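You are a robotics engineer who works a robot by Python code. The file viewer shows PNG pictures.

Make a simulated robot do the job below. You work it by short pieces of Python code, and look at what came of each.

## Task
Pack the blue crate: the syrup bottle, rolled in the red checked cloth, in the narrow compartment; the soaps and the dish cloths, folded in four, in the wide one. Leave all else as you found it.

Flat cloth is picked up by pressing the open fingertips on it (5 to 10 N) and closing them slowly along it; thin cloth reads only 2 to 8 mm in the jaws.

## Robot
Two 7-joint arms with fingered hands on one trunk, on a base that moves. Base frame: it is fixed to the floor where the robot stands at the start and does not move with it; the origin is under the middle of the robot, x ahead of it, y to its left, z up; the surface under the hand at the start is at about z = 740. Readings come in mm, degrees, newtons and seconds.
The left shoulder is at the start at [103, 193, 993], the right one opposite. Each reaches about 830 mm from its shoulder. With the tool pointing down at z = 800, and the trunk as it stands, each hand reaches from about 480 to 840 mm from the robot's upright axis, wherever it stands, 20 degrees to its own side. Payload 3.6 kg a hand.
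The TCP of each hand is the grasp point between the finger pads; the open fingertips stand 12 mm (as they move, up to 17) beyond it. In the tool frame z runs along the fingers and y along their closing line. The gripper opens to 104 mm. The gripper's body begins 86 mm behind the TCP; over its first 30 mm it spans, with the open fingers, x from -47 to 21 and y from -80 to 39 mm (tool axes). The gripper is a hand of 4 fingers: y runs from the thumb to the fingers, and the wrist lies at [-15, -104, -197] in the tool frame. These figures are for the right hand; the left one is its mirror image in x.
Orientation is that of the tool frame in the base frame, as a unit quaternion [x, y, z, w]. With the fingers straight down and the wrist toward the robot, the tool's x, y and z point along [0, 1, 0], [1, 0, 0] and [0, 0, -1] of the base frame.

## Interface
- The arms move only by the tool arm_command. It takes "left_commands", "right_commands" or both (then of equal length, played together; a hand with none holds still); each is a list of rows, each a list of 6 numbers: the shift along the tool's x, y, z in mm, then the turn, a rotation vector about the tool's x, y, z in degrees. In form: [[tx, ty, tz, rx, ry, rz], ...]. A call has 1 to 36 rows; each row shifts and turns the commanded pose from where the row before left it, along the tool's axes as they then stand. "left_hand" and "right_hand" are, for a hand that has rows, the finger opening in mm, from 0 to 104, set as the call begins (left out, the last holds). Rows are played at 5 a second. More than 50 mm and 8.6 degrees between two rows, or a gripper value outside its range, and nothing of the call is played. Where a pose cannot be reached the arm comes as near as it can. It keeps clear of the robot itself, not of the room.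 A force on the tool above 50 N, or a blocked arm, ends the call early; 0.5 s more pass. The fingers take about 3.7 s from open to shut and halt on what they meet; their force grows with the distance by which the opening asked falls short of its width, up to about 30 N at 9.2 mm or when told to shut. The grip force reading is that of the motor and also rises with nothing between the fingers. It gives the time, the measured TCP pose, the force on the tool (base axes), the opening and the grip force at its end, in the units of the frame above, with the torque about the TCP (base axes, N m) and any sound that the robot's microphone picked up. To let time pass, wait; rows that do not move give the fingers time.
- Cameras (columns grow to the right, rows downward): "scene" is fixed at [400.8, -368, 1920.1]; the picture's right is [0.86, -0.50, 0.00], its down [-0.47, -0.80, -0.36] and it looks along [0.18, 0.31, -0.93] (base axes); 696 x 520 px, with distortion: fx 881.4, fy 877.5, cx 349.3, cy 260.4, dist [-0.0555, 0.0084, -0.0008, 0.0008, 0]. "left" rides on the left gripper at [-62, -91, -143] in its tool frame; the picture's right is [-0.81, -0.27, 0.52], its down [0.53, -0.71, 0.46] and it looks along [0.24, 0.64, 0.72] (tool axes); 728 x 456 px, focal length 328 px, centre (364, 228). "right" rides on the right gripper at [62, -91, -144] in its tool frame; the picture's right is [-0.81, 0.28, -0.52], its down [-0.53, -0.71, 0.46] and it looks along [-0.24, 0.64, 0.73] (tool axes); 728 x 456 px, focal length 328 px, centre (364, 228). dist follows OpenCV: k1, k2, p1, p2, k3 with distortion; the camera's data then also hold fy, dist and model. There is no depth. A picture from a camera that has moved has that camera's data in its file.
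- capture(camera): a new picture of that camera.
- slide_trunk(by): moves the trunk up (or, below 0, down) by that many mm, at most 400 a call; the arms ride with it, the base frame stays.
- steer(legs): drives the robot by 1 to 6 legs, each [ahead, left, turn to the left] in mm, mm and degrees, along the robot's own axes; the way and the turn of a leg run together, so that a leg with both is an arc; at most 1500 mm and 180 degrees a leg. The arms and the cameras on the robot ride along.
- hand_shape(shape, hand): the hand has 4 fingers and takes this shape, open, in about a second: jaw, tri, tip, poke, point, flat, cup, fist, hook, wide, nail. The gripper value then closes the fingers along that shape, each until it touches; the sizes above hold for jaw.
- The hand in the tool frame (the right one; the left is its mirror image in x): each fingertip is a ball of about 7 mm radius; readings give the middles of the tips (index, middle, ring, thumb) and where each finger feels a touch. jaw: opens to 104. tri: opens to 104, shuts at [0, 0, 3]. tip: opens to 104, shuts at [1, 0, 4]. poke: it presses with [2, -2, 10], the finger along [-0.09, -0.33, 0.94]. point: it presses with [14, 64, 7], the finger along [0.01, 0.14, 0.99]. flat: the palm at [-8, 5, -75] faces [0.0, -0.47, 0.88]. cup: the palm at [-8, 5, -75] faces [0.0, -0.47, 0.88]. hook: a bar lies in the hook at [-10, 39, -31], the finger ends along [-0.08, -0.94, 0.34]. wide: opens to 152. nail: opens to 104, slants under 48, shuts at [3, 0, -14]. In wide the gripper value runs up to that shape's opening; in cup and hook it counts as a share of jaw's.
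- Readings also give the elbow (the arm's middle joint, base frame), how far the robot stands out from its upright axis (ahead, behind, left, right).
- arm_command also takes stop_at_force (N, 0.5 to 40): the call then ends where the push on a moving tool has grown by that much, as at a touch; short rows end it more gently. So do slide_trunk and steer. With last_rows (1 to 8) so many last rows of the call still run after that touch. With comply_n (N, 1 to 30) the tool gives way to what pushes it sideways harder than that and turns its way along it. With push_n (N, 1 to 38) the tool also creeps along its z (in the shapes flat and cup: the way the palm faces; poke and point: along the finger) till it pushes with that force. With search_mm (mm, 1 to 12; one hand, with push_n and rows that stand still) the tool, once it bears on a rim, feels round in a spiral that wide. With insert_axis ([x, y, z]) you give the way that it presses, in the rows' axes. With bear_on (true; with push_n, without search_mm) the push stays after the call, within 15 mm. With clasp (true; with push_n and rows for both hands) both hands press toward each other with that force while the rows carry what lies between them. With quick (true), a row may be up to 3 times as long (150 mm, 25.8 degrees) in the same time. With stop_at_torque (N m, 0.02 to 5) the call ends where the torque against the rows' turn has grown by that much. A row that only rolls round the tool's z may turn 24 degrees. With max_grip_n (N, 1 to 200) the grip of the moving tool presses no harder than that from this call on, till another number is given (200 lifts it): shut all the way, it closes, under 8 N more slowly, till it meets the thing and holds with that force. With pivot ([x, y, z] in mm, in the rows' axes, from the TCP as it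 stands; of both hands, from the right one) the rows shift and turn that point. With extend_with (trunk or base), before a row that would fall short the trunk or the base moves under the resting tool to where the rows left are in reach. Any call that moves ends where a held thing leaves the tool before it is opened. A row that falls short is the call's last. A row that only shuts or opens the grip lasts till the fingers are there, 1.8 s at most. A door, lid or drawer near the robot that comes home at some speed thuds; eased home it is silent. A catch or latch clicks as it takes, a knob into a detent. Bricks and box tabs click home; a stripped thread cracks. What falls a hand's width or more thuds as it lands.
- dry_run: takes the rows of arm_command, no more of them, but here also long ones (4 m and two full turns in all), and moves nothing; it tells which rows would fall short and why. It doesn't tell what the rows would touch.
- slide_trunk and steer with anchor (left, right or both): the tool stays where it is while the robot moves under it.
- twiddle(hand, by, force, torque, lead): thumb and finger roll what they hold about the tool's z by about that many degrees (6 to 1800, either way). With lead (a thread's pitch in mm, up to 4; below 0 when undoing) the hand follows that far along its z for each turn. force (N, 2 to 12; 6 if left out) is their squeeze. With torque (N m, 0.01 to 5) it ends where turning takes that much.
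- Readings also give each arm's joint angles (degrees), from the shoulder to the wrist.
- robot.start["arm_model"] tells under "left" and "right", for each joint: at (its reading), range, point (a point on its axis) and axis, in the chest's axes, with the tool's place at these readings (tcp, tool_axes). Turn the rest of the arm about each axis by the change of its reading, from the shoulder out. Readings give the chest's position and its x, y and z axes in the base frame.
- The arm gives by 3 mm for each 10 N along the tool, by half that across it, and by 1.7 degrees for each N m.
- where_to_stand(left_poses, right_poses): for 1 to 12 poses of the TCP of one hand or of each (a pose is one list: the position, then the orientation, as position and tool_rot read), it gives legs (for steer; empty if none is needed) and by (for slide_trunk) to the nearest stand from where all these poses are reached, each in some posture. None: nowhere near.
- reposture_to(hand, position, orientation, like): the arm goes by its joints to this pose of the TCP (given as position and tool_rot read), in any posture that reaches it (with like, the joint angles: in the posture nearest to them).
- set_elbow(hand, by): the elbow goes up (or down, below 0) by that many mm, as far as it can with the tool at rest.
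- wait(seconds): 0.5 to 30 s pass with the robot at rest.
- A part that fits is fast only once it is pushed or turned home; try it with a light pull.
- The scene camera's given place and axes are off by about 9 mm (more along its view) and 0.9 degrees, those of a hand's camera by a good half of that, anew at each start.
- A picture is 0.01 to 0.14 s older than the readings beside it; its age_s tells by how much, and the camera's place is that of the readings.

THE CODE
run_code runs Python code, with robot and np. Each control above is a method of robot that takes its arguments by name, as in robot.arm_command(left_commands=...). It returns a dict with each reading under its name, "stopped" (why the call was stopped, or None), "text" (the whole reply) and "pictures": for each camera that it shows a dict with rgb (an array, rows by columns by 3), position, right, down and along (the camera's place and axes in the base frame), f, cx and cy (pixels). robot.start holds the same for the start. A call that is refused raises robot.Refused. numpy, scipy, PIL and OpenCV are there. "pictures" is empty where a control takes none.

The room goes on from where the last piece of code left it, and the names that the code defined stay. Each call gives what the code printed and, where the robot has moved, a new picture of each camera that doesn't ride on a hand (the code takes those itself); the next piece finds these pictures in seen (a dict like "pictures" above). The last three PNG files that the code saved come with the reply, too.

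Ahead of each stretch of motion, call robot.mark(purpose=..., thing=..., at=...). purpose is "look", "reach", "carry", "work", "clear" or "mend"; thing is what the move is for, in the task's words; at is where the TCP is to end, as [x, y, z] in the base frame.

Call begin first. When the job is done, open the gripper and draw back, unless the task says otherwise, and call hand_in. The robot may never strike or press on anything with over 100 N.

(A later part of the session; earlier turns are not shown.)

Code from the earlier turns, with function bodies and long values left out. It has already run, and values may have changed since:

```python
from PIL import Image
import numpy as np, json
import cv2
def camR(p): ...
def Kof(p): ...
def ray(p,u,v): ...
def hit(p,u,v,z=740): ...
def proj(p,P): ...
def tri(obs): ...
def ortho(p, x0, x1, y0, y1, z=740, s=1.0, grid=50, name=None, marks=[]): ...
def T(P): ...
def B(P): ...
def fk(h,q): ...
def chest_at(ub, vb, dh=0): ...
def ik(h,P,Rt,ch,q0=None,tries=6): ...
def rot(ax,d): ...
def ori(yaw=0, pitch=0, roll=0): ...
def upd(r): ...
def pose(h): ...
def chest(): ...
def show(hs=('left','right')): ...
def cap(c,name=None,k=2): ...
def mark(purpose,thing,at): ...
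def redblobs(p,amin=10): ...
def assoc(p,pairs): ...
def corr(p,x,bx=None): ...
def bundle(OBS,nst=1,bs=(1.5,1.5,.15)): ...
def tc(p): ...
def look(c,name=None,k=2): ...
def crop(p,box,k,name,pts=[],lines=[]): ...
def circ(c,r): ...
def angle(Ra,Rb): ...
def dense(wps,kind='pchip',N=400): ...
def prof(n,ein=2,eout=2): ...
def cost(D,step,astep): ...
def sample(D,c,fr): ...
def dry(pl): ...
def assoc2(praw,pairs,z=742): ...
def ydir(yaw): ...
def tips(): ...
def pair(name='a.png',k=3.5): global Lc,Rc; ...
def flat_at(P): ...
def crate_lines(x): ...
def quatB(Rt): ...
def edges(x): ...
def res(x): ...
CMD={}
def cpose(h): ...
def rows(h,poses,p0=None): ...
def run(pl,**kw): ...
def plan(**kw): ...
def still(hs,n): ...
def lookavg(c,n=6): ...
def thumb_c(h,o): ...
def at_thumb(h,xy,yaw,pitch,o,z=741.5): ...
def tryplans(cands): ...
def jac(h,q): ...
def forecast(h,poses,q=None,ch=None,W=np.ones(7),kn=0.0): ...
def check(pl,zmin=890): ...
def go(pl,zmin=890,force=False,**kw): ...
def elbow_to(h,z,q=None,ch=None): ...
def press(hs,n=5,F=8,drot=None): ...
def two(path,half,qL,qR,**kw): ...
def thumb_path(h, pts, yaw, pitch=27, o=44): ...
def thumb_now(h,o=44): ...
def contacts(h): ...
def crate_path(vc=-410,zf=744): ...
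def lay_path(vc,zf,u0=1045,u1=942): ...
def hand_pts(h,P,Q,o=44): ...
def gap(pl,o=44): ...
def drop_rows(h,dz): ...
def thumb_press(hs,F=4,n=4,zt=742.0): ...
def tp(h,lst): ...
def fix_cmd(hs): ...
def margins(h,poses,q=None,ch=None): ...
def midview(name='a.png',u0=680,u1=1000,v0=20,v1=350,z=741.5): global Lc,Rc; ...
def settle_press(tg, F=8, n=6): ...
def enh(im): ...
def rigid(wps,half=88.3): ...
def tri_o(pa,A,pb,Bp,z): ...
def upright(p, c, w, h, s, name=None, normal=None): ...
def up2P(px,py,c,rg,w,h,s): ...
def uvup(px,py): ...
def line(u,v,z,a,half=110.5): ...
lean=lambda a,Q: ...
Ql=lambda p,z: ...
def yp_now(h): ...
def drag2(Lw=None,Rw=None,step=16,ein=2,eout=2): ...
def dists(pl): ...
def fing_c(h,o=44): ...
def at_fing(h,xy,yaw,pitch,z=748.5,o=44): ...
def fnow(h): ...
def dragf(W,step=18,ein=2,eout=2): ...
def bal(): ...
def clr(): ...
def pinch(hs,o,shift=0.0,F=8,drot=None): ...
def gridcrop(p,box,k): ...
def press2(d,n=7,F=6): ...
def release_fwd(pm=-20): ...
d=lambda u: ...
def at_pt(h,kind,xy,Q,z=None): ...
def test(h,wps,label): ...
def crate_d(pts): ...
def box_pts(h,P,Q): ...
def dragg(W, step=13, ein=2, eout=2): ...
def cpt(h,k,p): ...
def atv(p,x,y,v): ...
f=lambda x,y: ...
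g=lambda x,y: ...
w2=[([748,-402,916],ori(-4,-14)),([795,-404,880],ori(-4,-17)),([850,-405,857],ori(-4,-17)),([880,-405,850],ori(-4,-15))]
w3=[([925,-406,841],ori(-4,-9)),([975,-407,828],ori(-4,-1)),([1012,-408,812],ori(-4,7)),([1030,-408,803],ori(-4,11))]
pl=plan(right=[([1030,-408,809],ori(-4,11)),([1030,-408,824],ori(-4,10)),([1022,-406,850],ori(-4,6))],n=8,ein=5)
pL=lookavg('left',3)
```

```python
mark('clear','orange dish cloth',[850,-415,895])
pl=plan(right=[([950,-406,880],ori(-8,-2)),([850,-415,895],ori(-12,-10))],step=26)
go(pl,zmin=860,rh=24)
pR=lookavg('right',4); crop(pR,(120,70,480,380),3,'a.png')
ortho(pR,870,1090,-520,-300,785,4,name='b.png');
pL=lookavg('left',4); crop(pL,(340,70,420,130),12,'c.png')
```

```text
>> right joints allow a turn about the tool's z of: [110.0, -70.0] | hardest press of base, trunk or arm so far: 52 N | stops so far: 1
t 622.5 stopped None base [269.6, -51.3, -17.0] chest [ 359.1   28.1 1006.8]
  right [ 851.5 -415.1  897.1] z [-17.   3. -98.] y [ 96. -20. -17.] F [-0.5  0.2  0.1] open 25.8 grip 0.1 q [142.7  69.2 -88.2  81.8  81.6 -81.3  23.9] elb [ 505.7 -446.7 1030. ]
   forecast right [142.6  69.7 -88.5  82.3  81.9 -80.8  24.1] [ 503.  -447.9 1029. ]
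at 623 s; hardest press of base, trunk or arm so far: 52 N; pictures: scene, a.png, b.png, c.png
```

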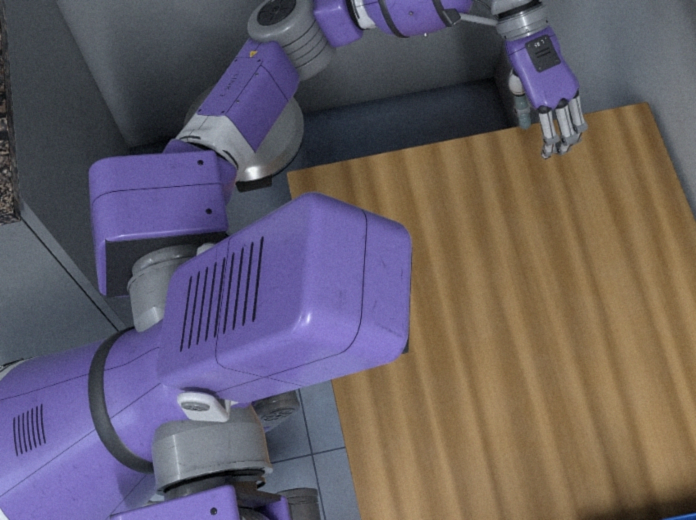

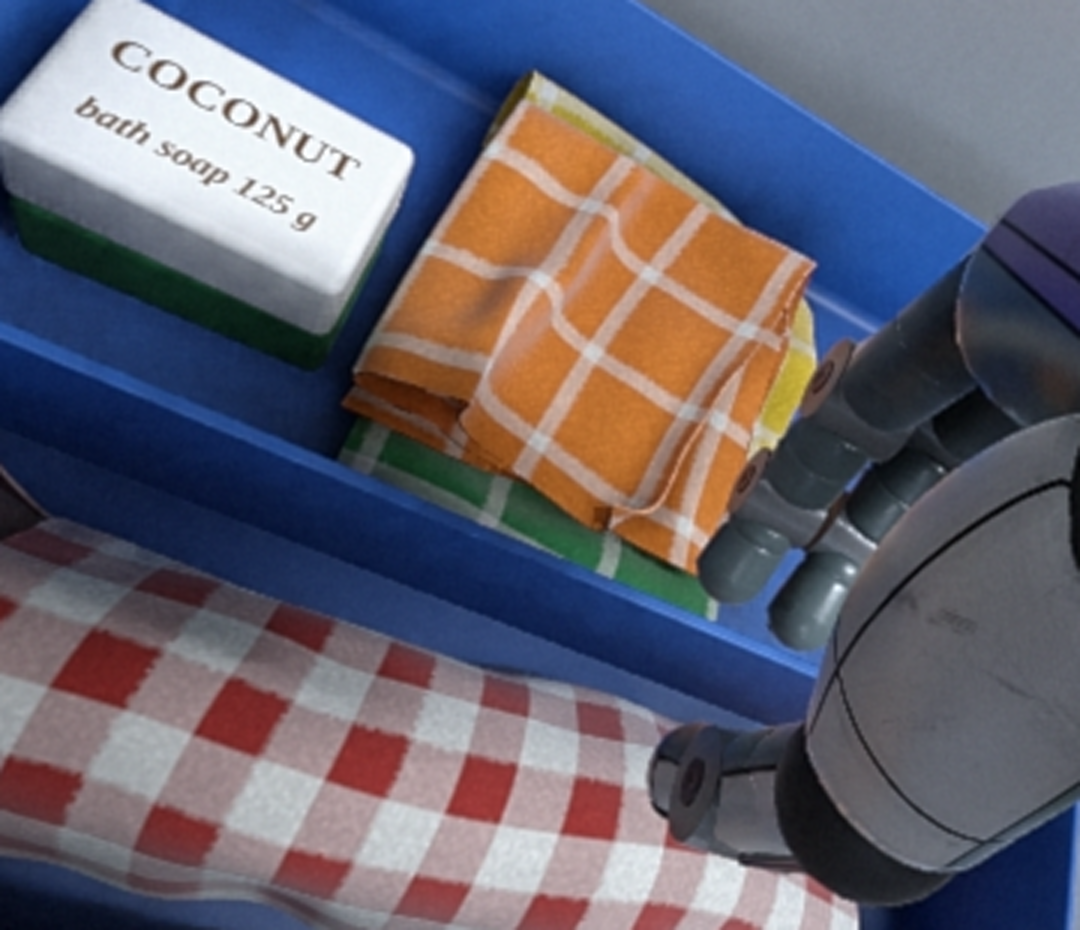

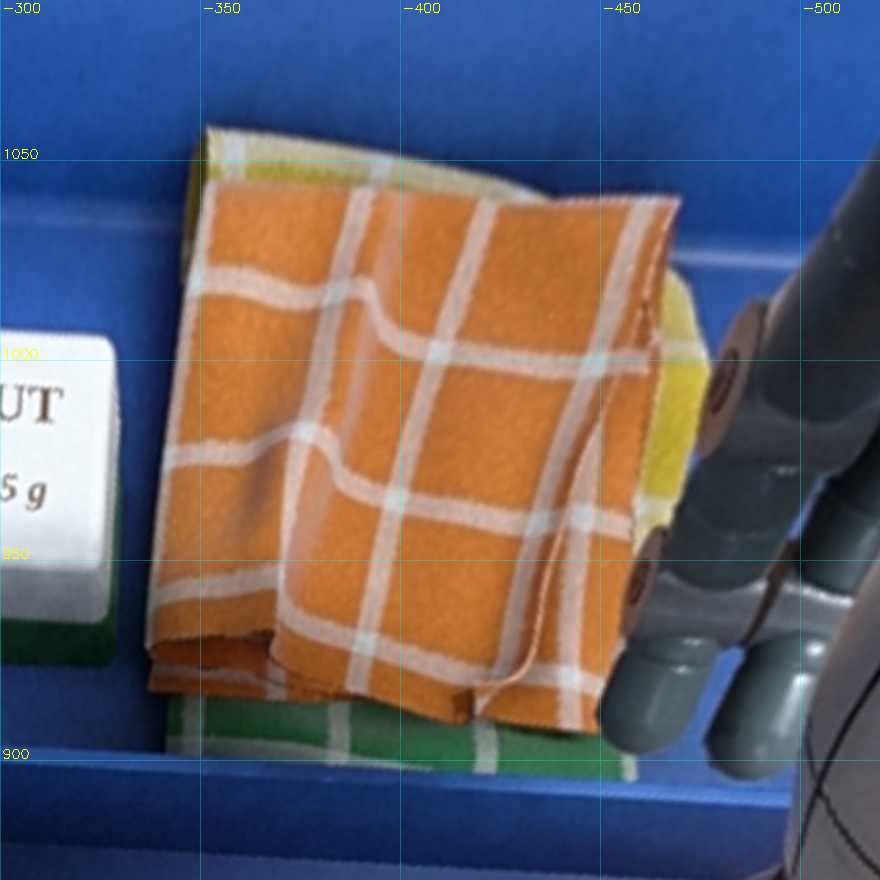

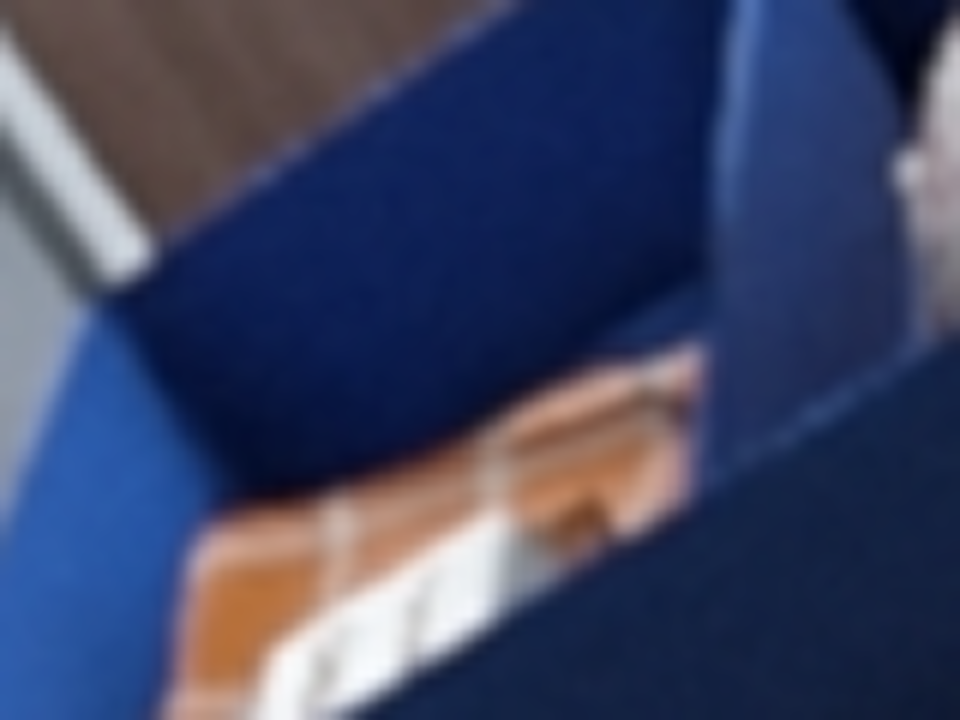

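```python
pA=pR
crop(pA,(290,190,390,280),10,'a.png')
for yw,pt,rl in [(-60,0,0),(-75,0,0),(-75,0,8),(-90,0,8)]:
    pl=plan(right=[([900,-425,870],ori((yw-12)/2,-4)),([930,-432,825],ori(yw,pt,rl)),([930,-432,792],ori(yw,pt,rl)),([928,-460,792],ori(yw,pt,rl))],step=20)
    try: print(yw,check(pl,860),len(pl['right']))
    except Exception as e: print(yw,e)
    print('   ',robot.dry_run(right_commands=rows('right',pl['right']))['text'][:60])
```

```text
-60 {'right': (array([131.3,  55. , -96.4,  66.8,  57.3, -76.5,  76.6]), array([ 574.8, -404.7, 1002. ]), array([ 862.6, -377. ,  989.3]))} 12
    every row is in reach
right fingertips at the last pose, as 
-75 {'right': (array([131.1,  49.2, -96.8,  59.6,  57. , -84.5,  87.7]), array([ 597.9, -383.3, 1002.4]), array([ 886.3, -362.9,  989.3]))} 14
    every row is in reach
right fingertips at the last pose, as 
-75 {'right': (array([130.4,  55.4, -95.6,  68.8,  55.2, -79.9,  95.1]), array([ 573.2, -406.2,  999.4]), array([ 860. , -370. ,  985.3]))} 15
    every row is in reach
right fingertips at the last pose, as 
-90 {'right': (array([130.2,  49.3, -95.8,  61.1,  55.5, -88. , 105.8]), array([ 597.9, -383.4,  999.4]), array([ 885.6, -355.5,  985.3]))} 17
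    every row is in reach
right fingertips at the last pose, as
at 623 s; hardest press of base, trunk or arm so far: 52 N; pictures: scene, a.png
```

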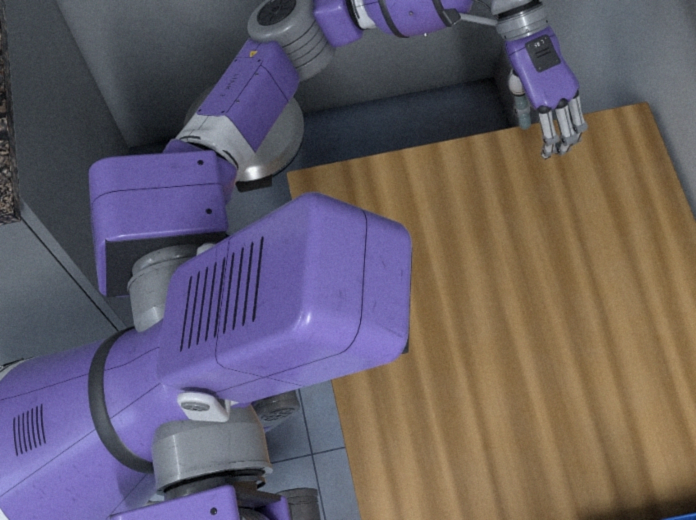

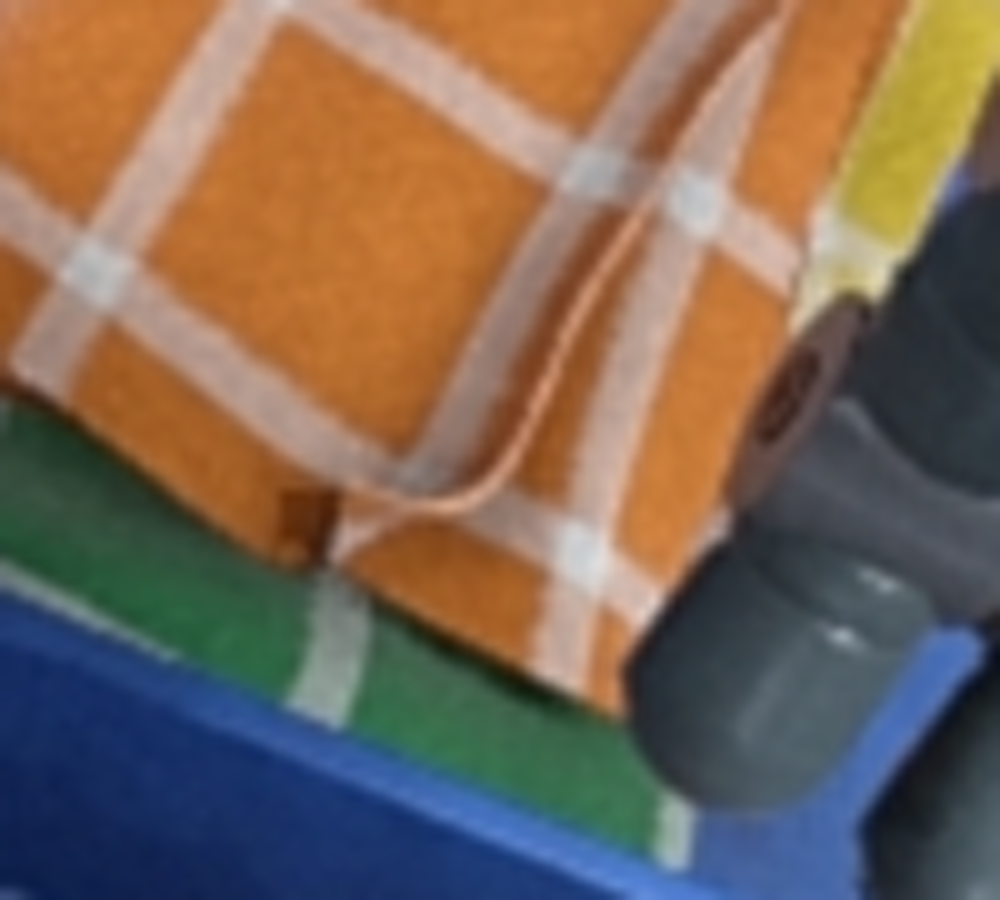

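```python
mark('mend','orange dish cloth',[928,-428,830])
pl=plan(right=[([895,-422,872],ori(-44,-4)),([928,-428,830],ori(-75,0))],step=20)
go(pl,zmin=860,rh=20); tips()
pB=lookavg('right',4); crop(pB,(200,180,440,420),4,'a.png')
ortho(pB,870,1090,-520,-300,785,4,name='b.png');
```

```text
>> right joints allow a turn about the tool's z of: [30.0, -110.0] | hardest press of base, trunk or arm so far: 52 N | stops so far: 1
t 625.2 stopped None base [269.6, -51.3, -17.0] chest [ 358.6   28.2 1008.7]
  right [ 929.2 -428.8  832.5] z [  -0.   -1. -100.] y [ 26. -97.   1.] F [-0.7  0.2 -0.1] open 18.8 grip 0.0 q [135.5  47.7 -97.1  63.4  57.7 -90.7  89.4] elb [ 602.6 -377.3 1023. ]
   forecast right [135.1  48.1 -96.   63.9  57.5 -91.1  89.5] [ 601.  -378.8 1018.9]
[[-6.2, 29.0, 4.3], [11.4, 29.3, 4.2], [27.2, 29.2, 1.4], [0.0, -30.0, 3.5]] [[6.2, 16.6, 3.2], [-10.7, 17.0, 4.2], [-27.6, 17.5, 0.5], [0.5, -17.5, 2.4]]
at 625 s; hardest press of base, trunk or arm so far: 52 N; pictures: scene, a.png, b.png
```

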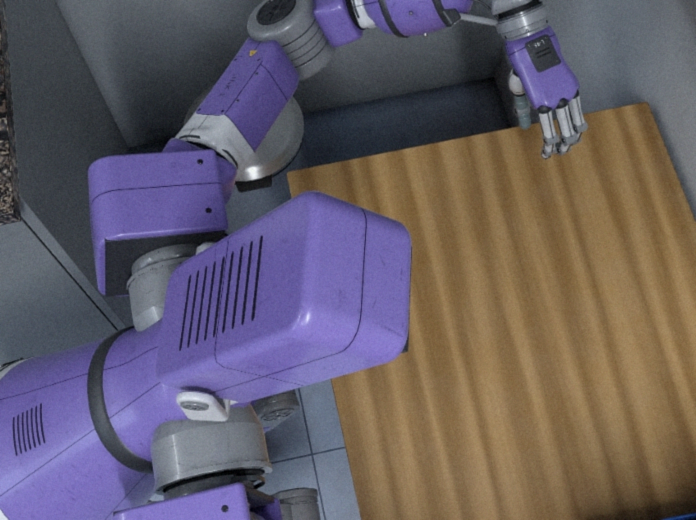

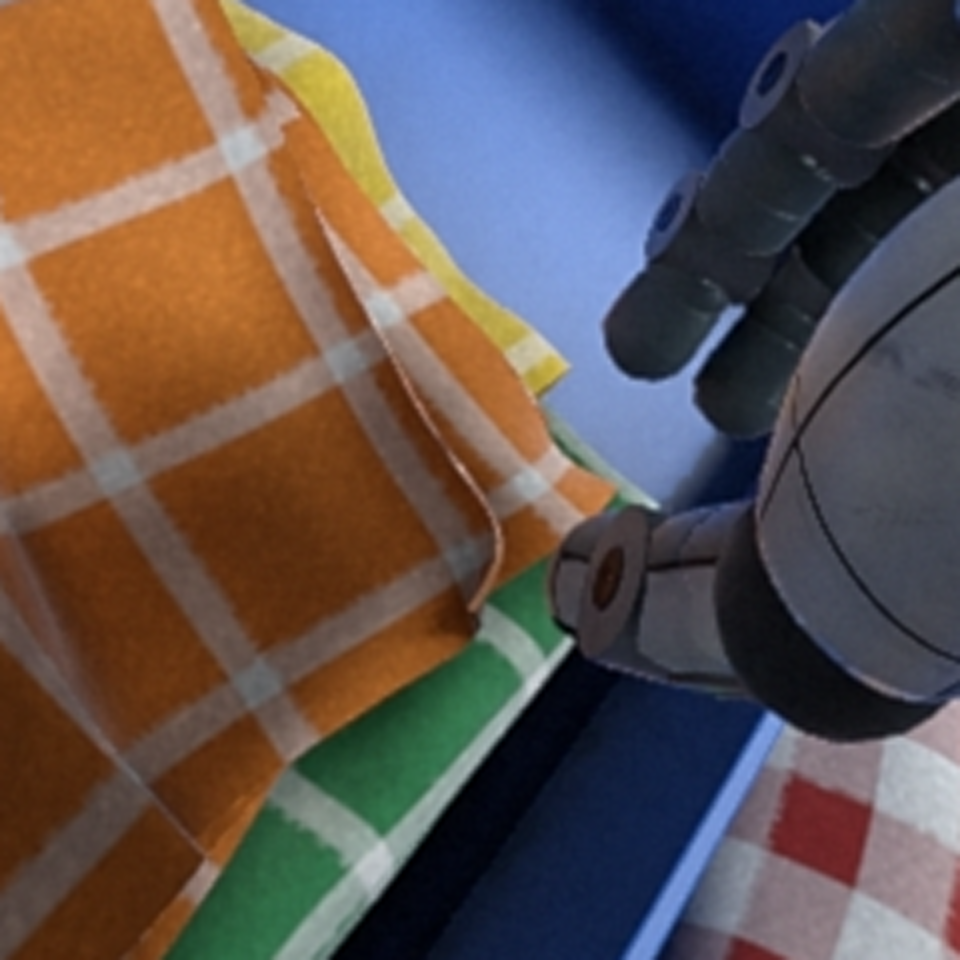

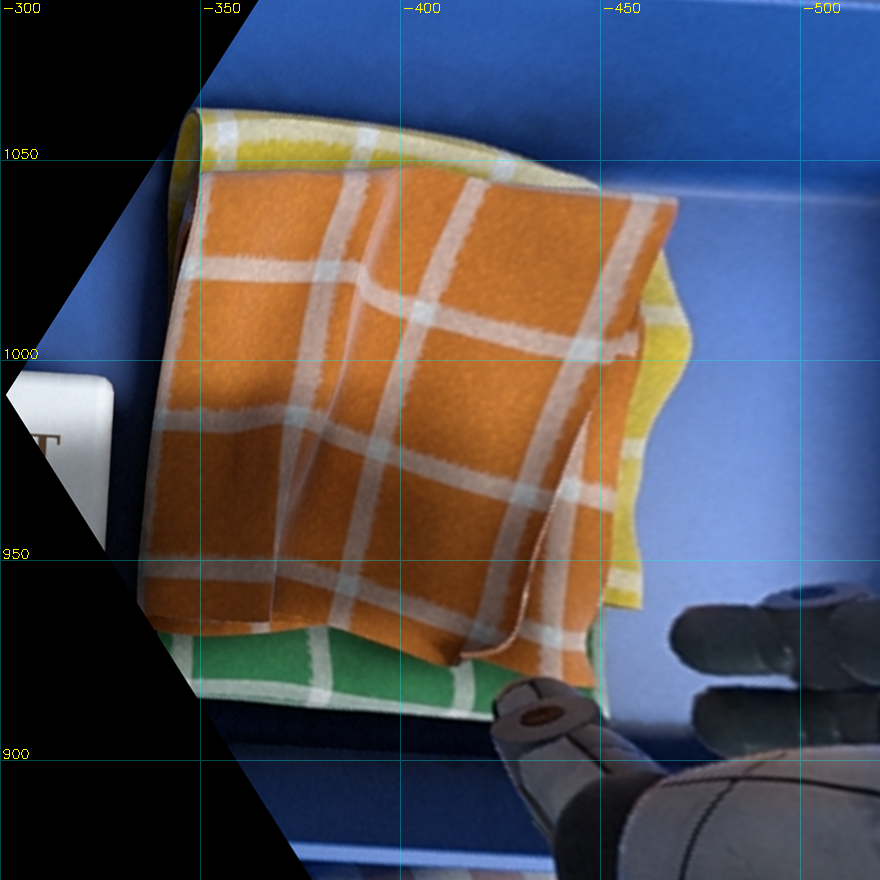

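```python
fa=lambda x,y:(290+(x+.5)/10-.5,190+(y+.5)/10-.5); fb=lambda x,y:(200+(x+.5)/4-.5,180+(y+.5)/4-.5)
for nm,a,b in [('top s2',(95,272),(260,690)),('lip base',(435,475),(465,562)),('2nd layer',(582,558),(530,485)),('top far',(595,175),(343,360)),('2nd far',(695,205),(380,308)),('corner',(335,490),(472,608)),('lip@stripe',(450,502),(498,545)),('lip far',(652,190),(385,335)),('top s2 far',(270,-10),(115,470))]:
    print(nm,tri([(pA,*fa(*a)),(pB,*fb(*b))]))
print(pA['position'],pB['position'])
# divider top from both views
print(hit(pB,*fb(700,840),808),hit(pB,*fb(770,725),808),hit(pA,*fa(300,720),808))
```

```text
top s2 (array([ 940.1, -394.8,  761.2]), [array([-0.8, -0.1]), array([ 0.7, -1.2])])
lip base (array([ 928.8, -429.7,  769.9]), [array([-1.8,  0.1]), array([ 1.3, -2.3])])
2nd layer (array([ 927.5, -448.3,  768.2]), [array([-0.5,  0.1]), array([ 0.3, -0.6])])
top far (array([ 966.6, -439. ,  771.3]), [array([-0.5,  0.1]), array([ 0.4, -0.6])])
2nd far (array([ 968.4, -450.9,  771.2]), [array([-0.1,  0. ]), array([ 0.1, -0.1])])
corner (array([ 923.4, -421.6,  772.1]), [array([ 0.2, -0. ]), array([-0.1,  0.3])])
lip@stripe (array([ 926.3, -432.7,  772.5]), [array([0.1, 0. ]), array([-0. ,  0.1])])
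lip far (array([ 964.4, -443.8,  777.4]), [array([ 0.1, -0. ]), array([-0.1,  0.1])])
top s2 far (array([ 979.7, -404.7,  757.5]), [array([-0.,  0.]), array([ 0., -0.])])
[ 803.5 -341.6 1049.9] [ 965.3 -327.   971.6]
[ 886.9 -403.   808. ] [ 885.2 -422.9  808. ] [ 888.1 -413.3  808. ]
at 625 s; hardest press of base, trunk or arm so far: 52 N; pictures: none, as the robot has not moved
```

```python
mark('mend','orange dish cloth',[940,-383,786])
pl=plan(right=[([937,-395,808],ori(-86,0)),([940,-383,786],ori(-92,0))],n=7)
print(check(pl,860))
go(pl,zmin=860,rh=34); tips()
pB=lookavg('right',4); P,Q=pose('right')
Image.fromarray(cv2.resize(pB['rgb'],None,fx=2,fy=2,interpolation=cv2.INTER_CUBIC)).save('a.png')
ortho(pB,890,1060,-500,-300,765,5,name='b.png',marks=[(P+Q@np.array(t))[:2] for t in [(6,24,3),(-11,24,4),(-28,24,0),(0,-25,3)]]);
pL=lookavg('left',4); crop(pL,(320,30,480,150),6,'c.png')
```

```text
{'right': (array([129.7,  35.5, -97. ,  50.8,  59.3, -96.9, 105.8]), array([ 643.3, -323.4, 1000.3]), array([ 928.6, -278. ,  983.3]))}
>> right joints allow a turn about the tool's z of: [10.0, -140.0] | hardest press of base, trunk or arm so far: 52 N | stops so far: 1
t 627.0 stopped None base [269.6, -51.3, -17.0] chest [ 358.7   28.1 1008.7]
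  right [ 941.1 -383.2  787. ] z [  -1.   -0. -100.] y [  -3. -100.    0.] F [-0.7  0.3 -0.1] open 31.9 grip 0.0 q [129.2  35.  -95.6  50.   58.1 -97.3 104.8] elb [ 644.2 -321.7  998. ]
   forecast right [129.7  35.5 -97.   50.8  59.3 -96.9 105.8] [ 643.3 -323.4 1000.3]
[[-6.2, 29.0, 4.3], [11.4, 29.3, 4.2], [27.2, 29.2, 1.4], [0.0, -30.0, 3.5]] [[6.0, 24.8, 4.4], [-10.7, 23.7, 4.4], [-28.4, 24.6, -0.1], [-1.6, -25.5, 2.8]]
at 627 s; hardest press of base, trunk or arm so far: 52 N; pictures: scene, a.png, b.png, c.png
```

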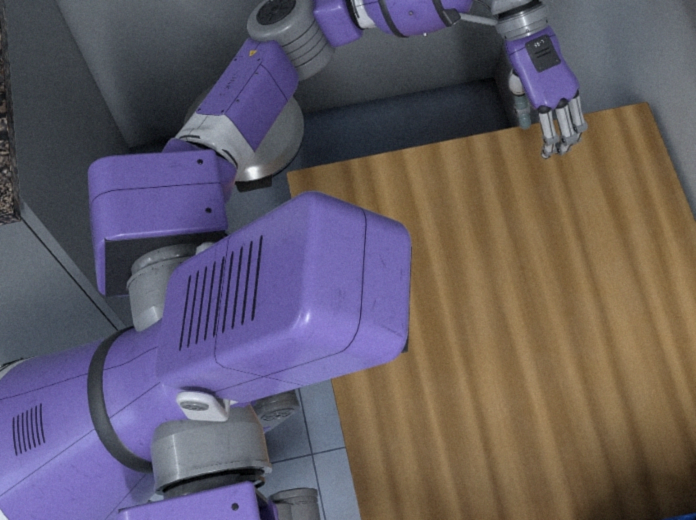

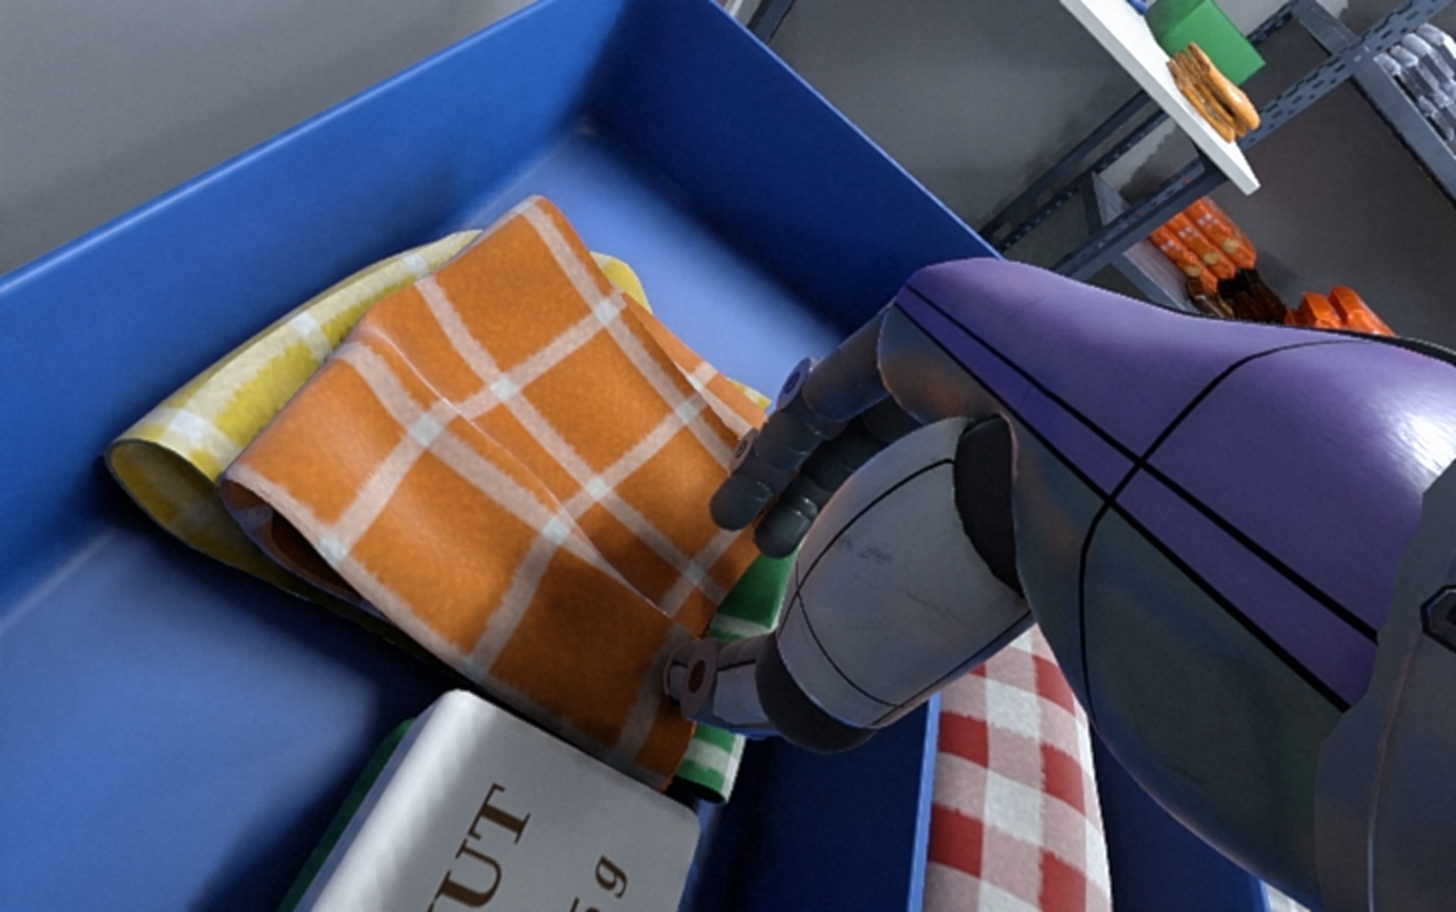

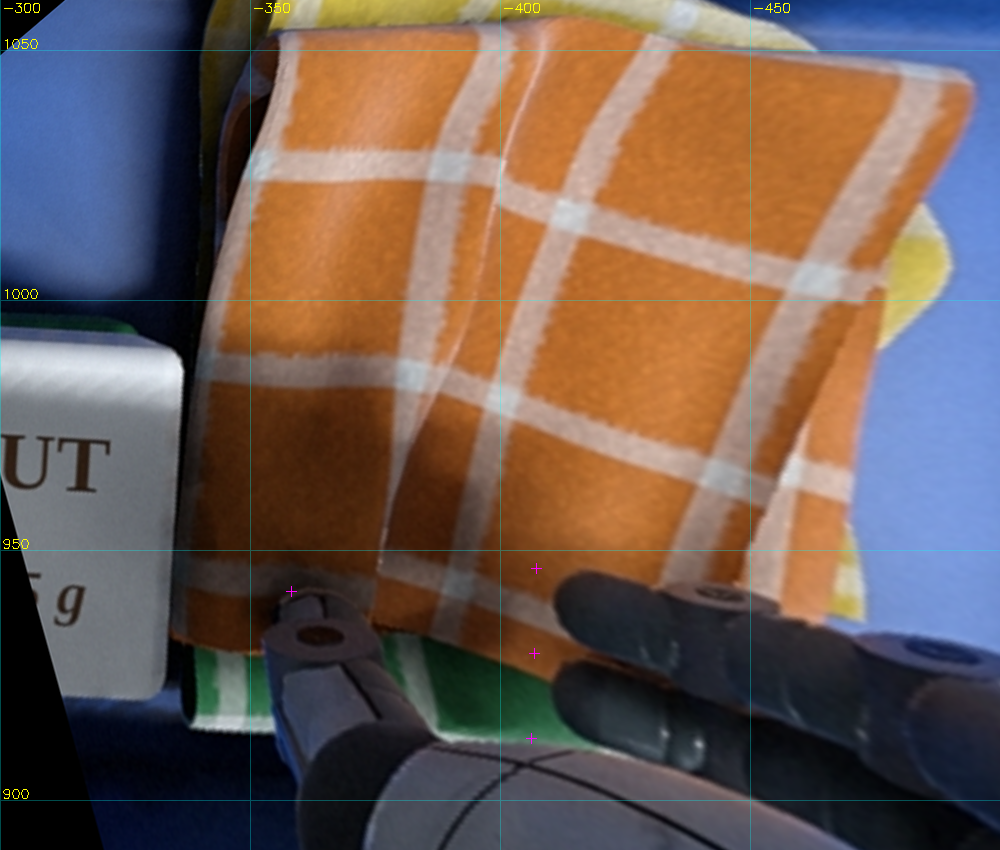

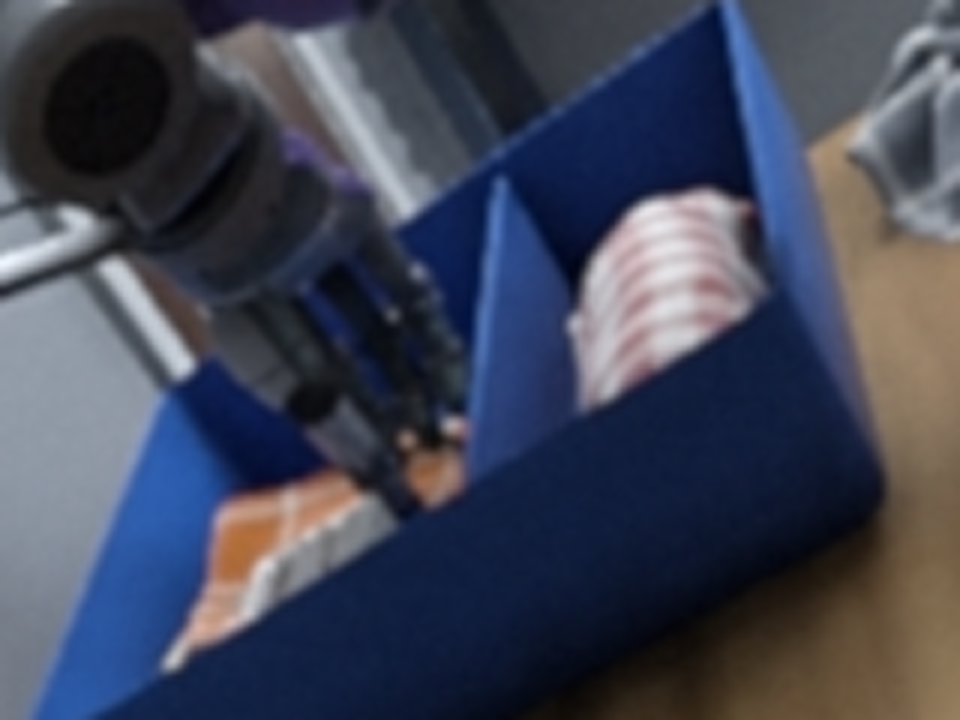

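```python
mark('mend','orange dish cloth',[951,-380,768])
r=upd(robot.arm_command(right_commands=[[5,-2,1,0,0,0],[5,-1.5,3,0,0,0],[0,0,5,0,0,0],[0,0,3,0,0,0]]+[[0]*6]*4,push_n=4)); CMD.clear(); show(['right']); tips(); bal()
pB=lookavg('right',3); crop(pB,(60,80,460,456),3,'a.png')
```

```text
t 629.1 stopped None base [269.6, -51.3, -17.0] chest [ 358.4   28.3 1008.7]
  right [ 951.1 -380.5  766.3] z [  -0.   -0. -100.] y [  -3. -100.    0.] F [-0.6  0.5  3.1] open 32.9 grip 0.0 q [126.6  31.6 -95.2  43.7  57.3 -94.2 103.6] elb [ 653.5 -304.2  986. ]
[[-6.2, 29.0, 4.3], [11.4, 29.3, 4.2], [27.2, 29.2, 1.4], [0.0, -30.0, 3.5]] [[6.4, 24.4, 4.9], [-10.7, 23.7, 4.4], [-28.4, 24.6, -0.1], [-1.6, -25.5, 2.8]]
left centre of push along y: -153.5 Fz 0.6 None 44.3
right centre of push along y: 11.2 Fz -3.1 None 32.9
at 629 s; hardest press of base, trunk or arm so far: 52 N; pictures: scene, a.png
```

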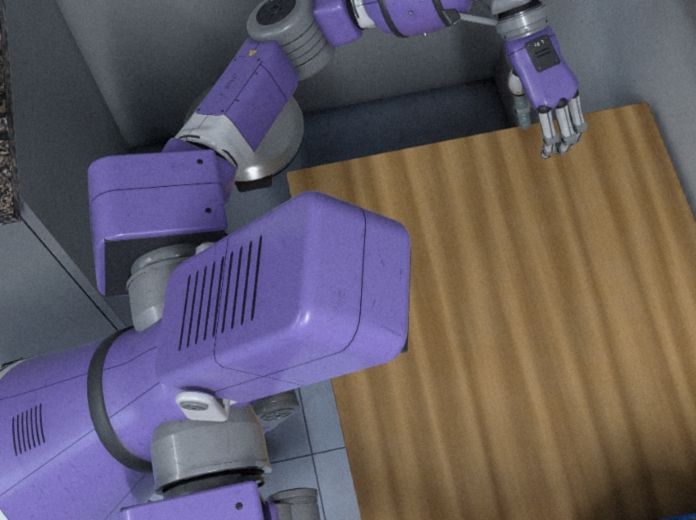

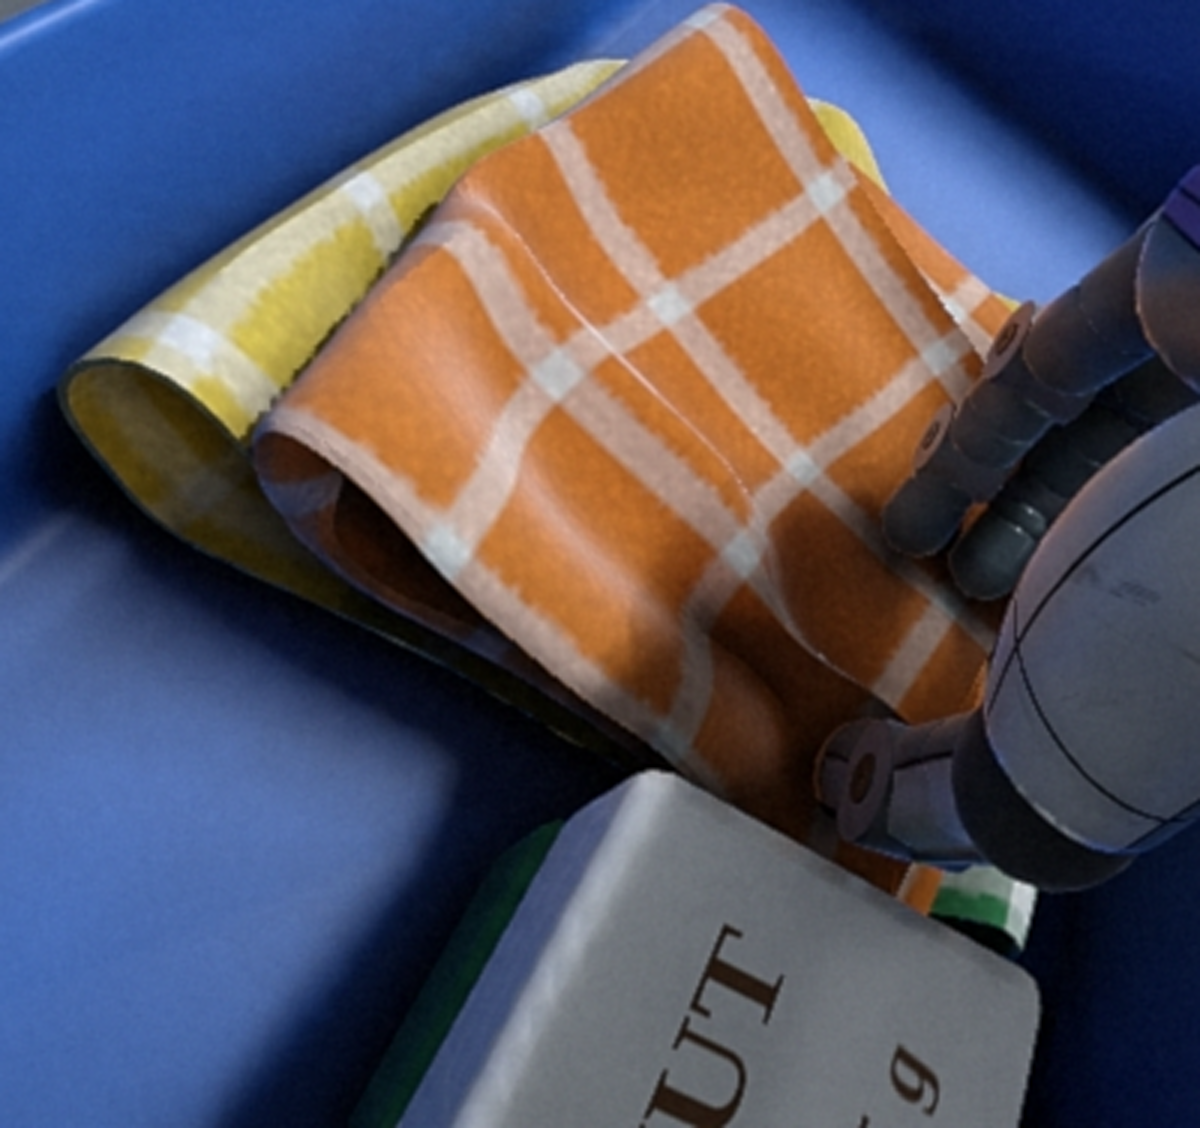

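```python
mark('mend','orange dish cloth',[951,-392,766])
r=upd(robot.arm_command(right_commands=[[0,2.8,0,-1.0,0,0],[0,2.8,0,0,0,0],[0,2.8,0,0,0,0],[0,2.8,0,0,0,0],[0,0.8,0,0,0,0]],right_hand=58,push_n=3.5)); CMD.clear(); show(['right']); tips(); bal()
pB=lookavg('right',3); crop(pB,(60,80,460,456),3,'a.png')
```

```text
t 630.6 stopped None base [269.6, -51.3, -17.0] chest [ 358.4   28.2 1008.8]
  right [ 950.7 -393.3  764.5] z [  -1.   -3. -100.] y [  -3. -100.    3.] F [-0.6 -0.5  3.1] open 32.9 grip 5.0 q [126.3  31.5 -95.6  41.9  56.2 -93.4 102.5] elb [ 653.5 -304.2  985. ]
[[-6.2, 29.0, 4.3], [11.4, 29.3, 4.2], [27.2, 29.2, 1.4], [0.0, -30.0, 3.5]] [[5.8, 20.2, 3.4], [-10.6, 24.3, 2.6], [-27.6, 21.5, 0.1], [1.2, -12.3, 0.3]]
left centre of push along y: -203.5 Fz 0.5 None 44.3
right centre of push along y: 34.7 Fz -3.1 None 32.9
at 631 s; hardest press of base, trunk or arm so far: 52 N; pictures: scene, a.png
```

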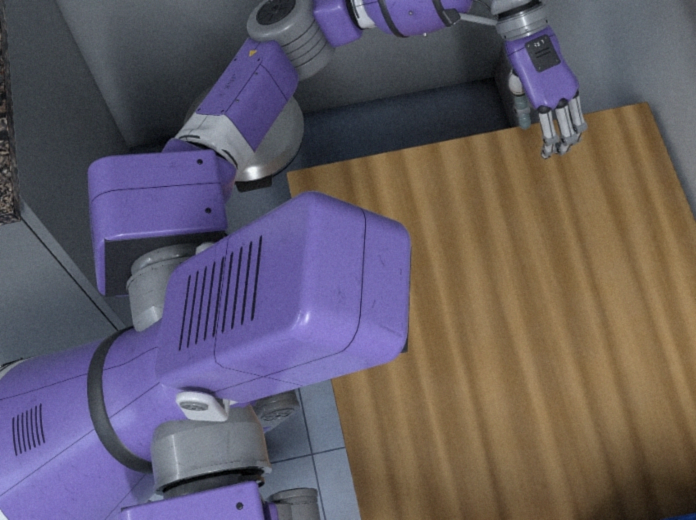

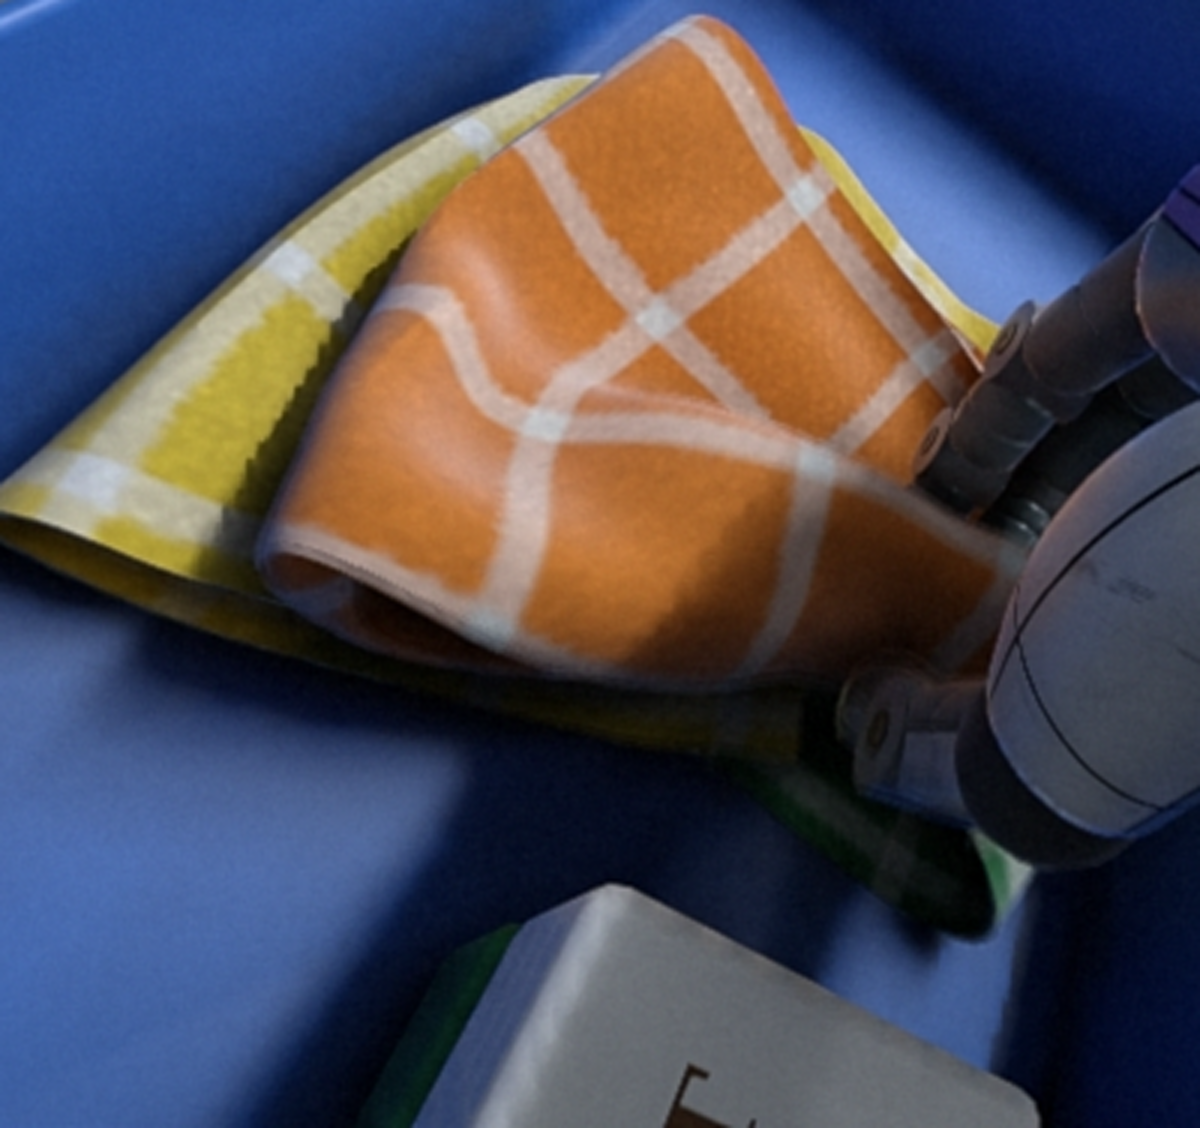

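```python
print(r['text'])
pB=lookavg('right',3); Image.fromarray(cv2.resize(pB['rgb'],None,fx=2,fy=2,interpolation=cv2.INTER_CUBIC)).save('a.png')
ortho(pB,890,1080,-500,-300,765,5,name='b.png');
pL=lookavg('left',4); crop(pL,(320,30,480,150),6,'c.png')
```

```text
time: 630.6
left_position: [891.2, 9.7, 925.2]
left_tool_rot: [0.989, -0.028, -0.002, 0.146]
left_wrist_force: [-0.2, 0.3, -0.6]
left_ft_torque: [-0.1, 0.0, 0.02]
left_opening: 44.3
left_grip_force: 0.1
left_shape: jaw
left_fingertips: [[-6.2, 29.0, 4.3], [11.4, 29.3, 4.2], [27.2, 29.2, 1.4], [0.0, -30.0, 3.5]]
left_joint angles: [113.1, 56.7, -48.8, 78.2, 119.8, -84.2, -52.5]
left_elbow: [677.0, 282.0, 966.0]
right_position: [794.2, -654.1, 764.5]
right_tool_rot: [0.986, -0.164, -0.006, 0.013]
right_wrist_force: [-0.7, -0.3, 3.1]
right_ft_torque: [-0.13, -0.05, 0.03]
right_opening: 32.9
right_grip_force: 5.0
right_shape: jaw
right_fingertips: [[5.8, 20.2, 3.4], [-10.6, 24.3, 2.6], [-27.6, 21.5, 0.1], [1.2, -12.3, 0.3]]
right_joint angles: [126.3, 31.5, -95.6, 41.9, 56.2, -93.4, 102.5]
right_elbow: [536.0, -482.0, 985.0]
right joints allow a turn about the tool's z of: [10.0, -130.0]
trunk travel left (down, up): [-223.0, 313.0]
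robot x, y, heading: [269.6, -51.3, -17.0]
stands out: [760.0, 300.0, 520.0, 480.0]
chest position: [351.0, -77.8, 1008.8]
chest axes: [[0.7511, -0.2345, -0.6171], [0.298, 0.9546, -0.0001], [0.5891, -0.1838, 0.7869]]
hardest press of base, trunk or arm so far: 52 N
stops so far: 1
at 631 s; hardest press of base, trunk or arm so far: 52 N; pictures: a.png, b.png, c.png
```

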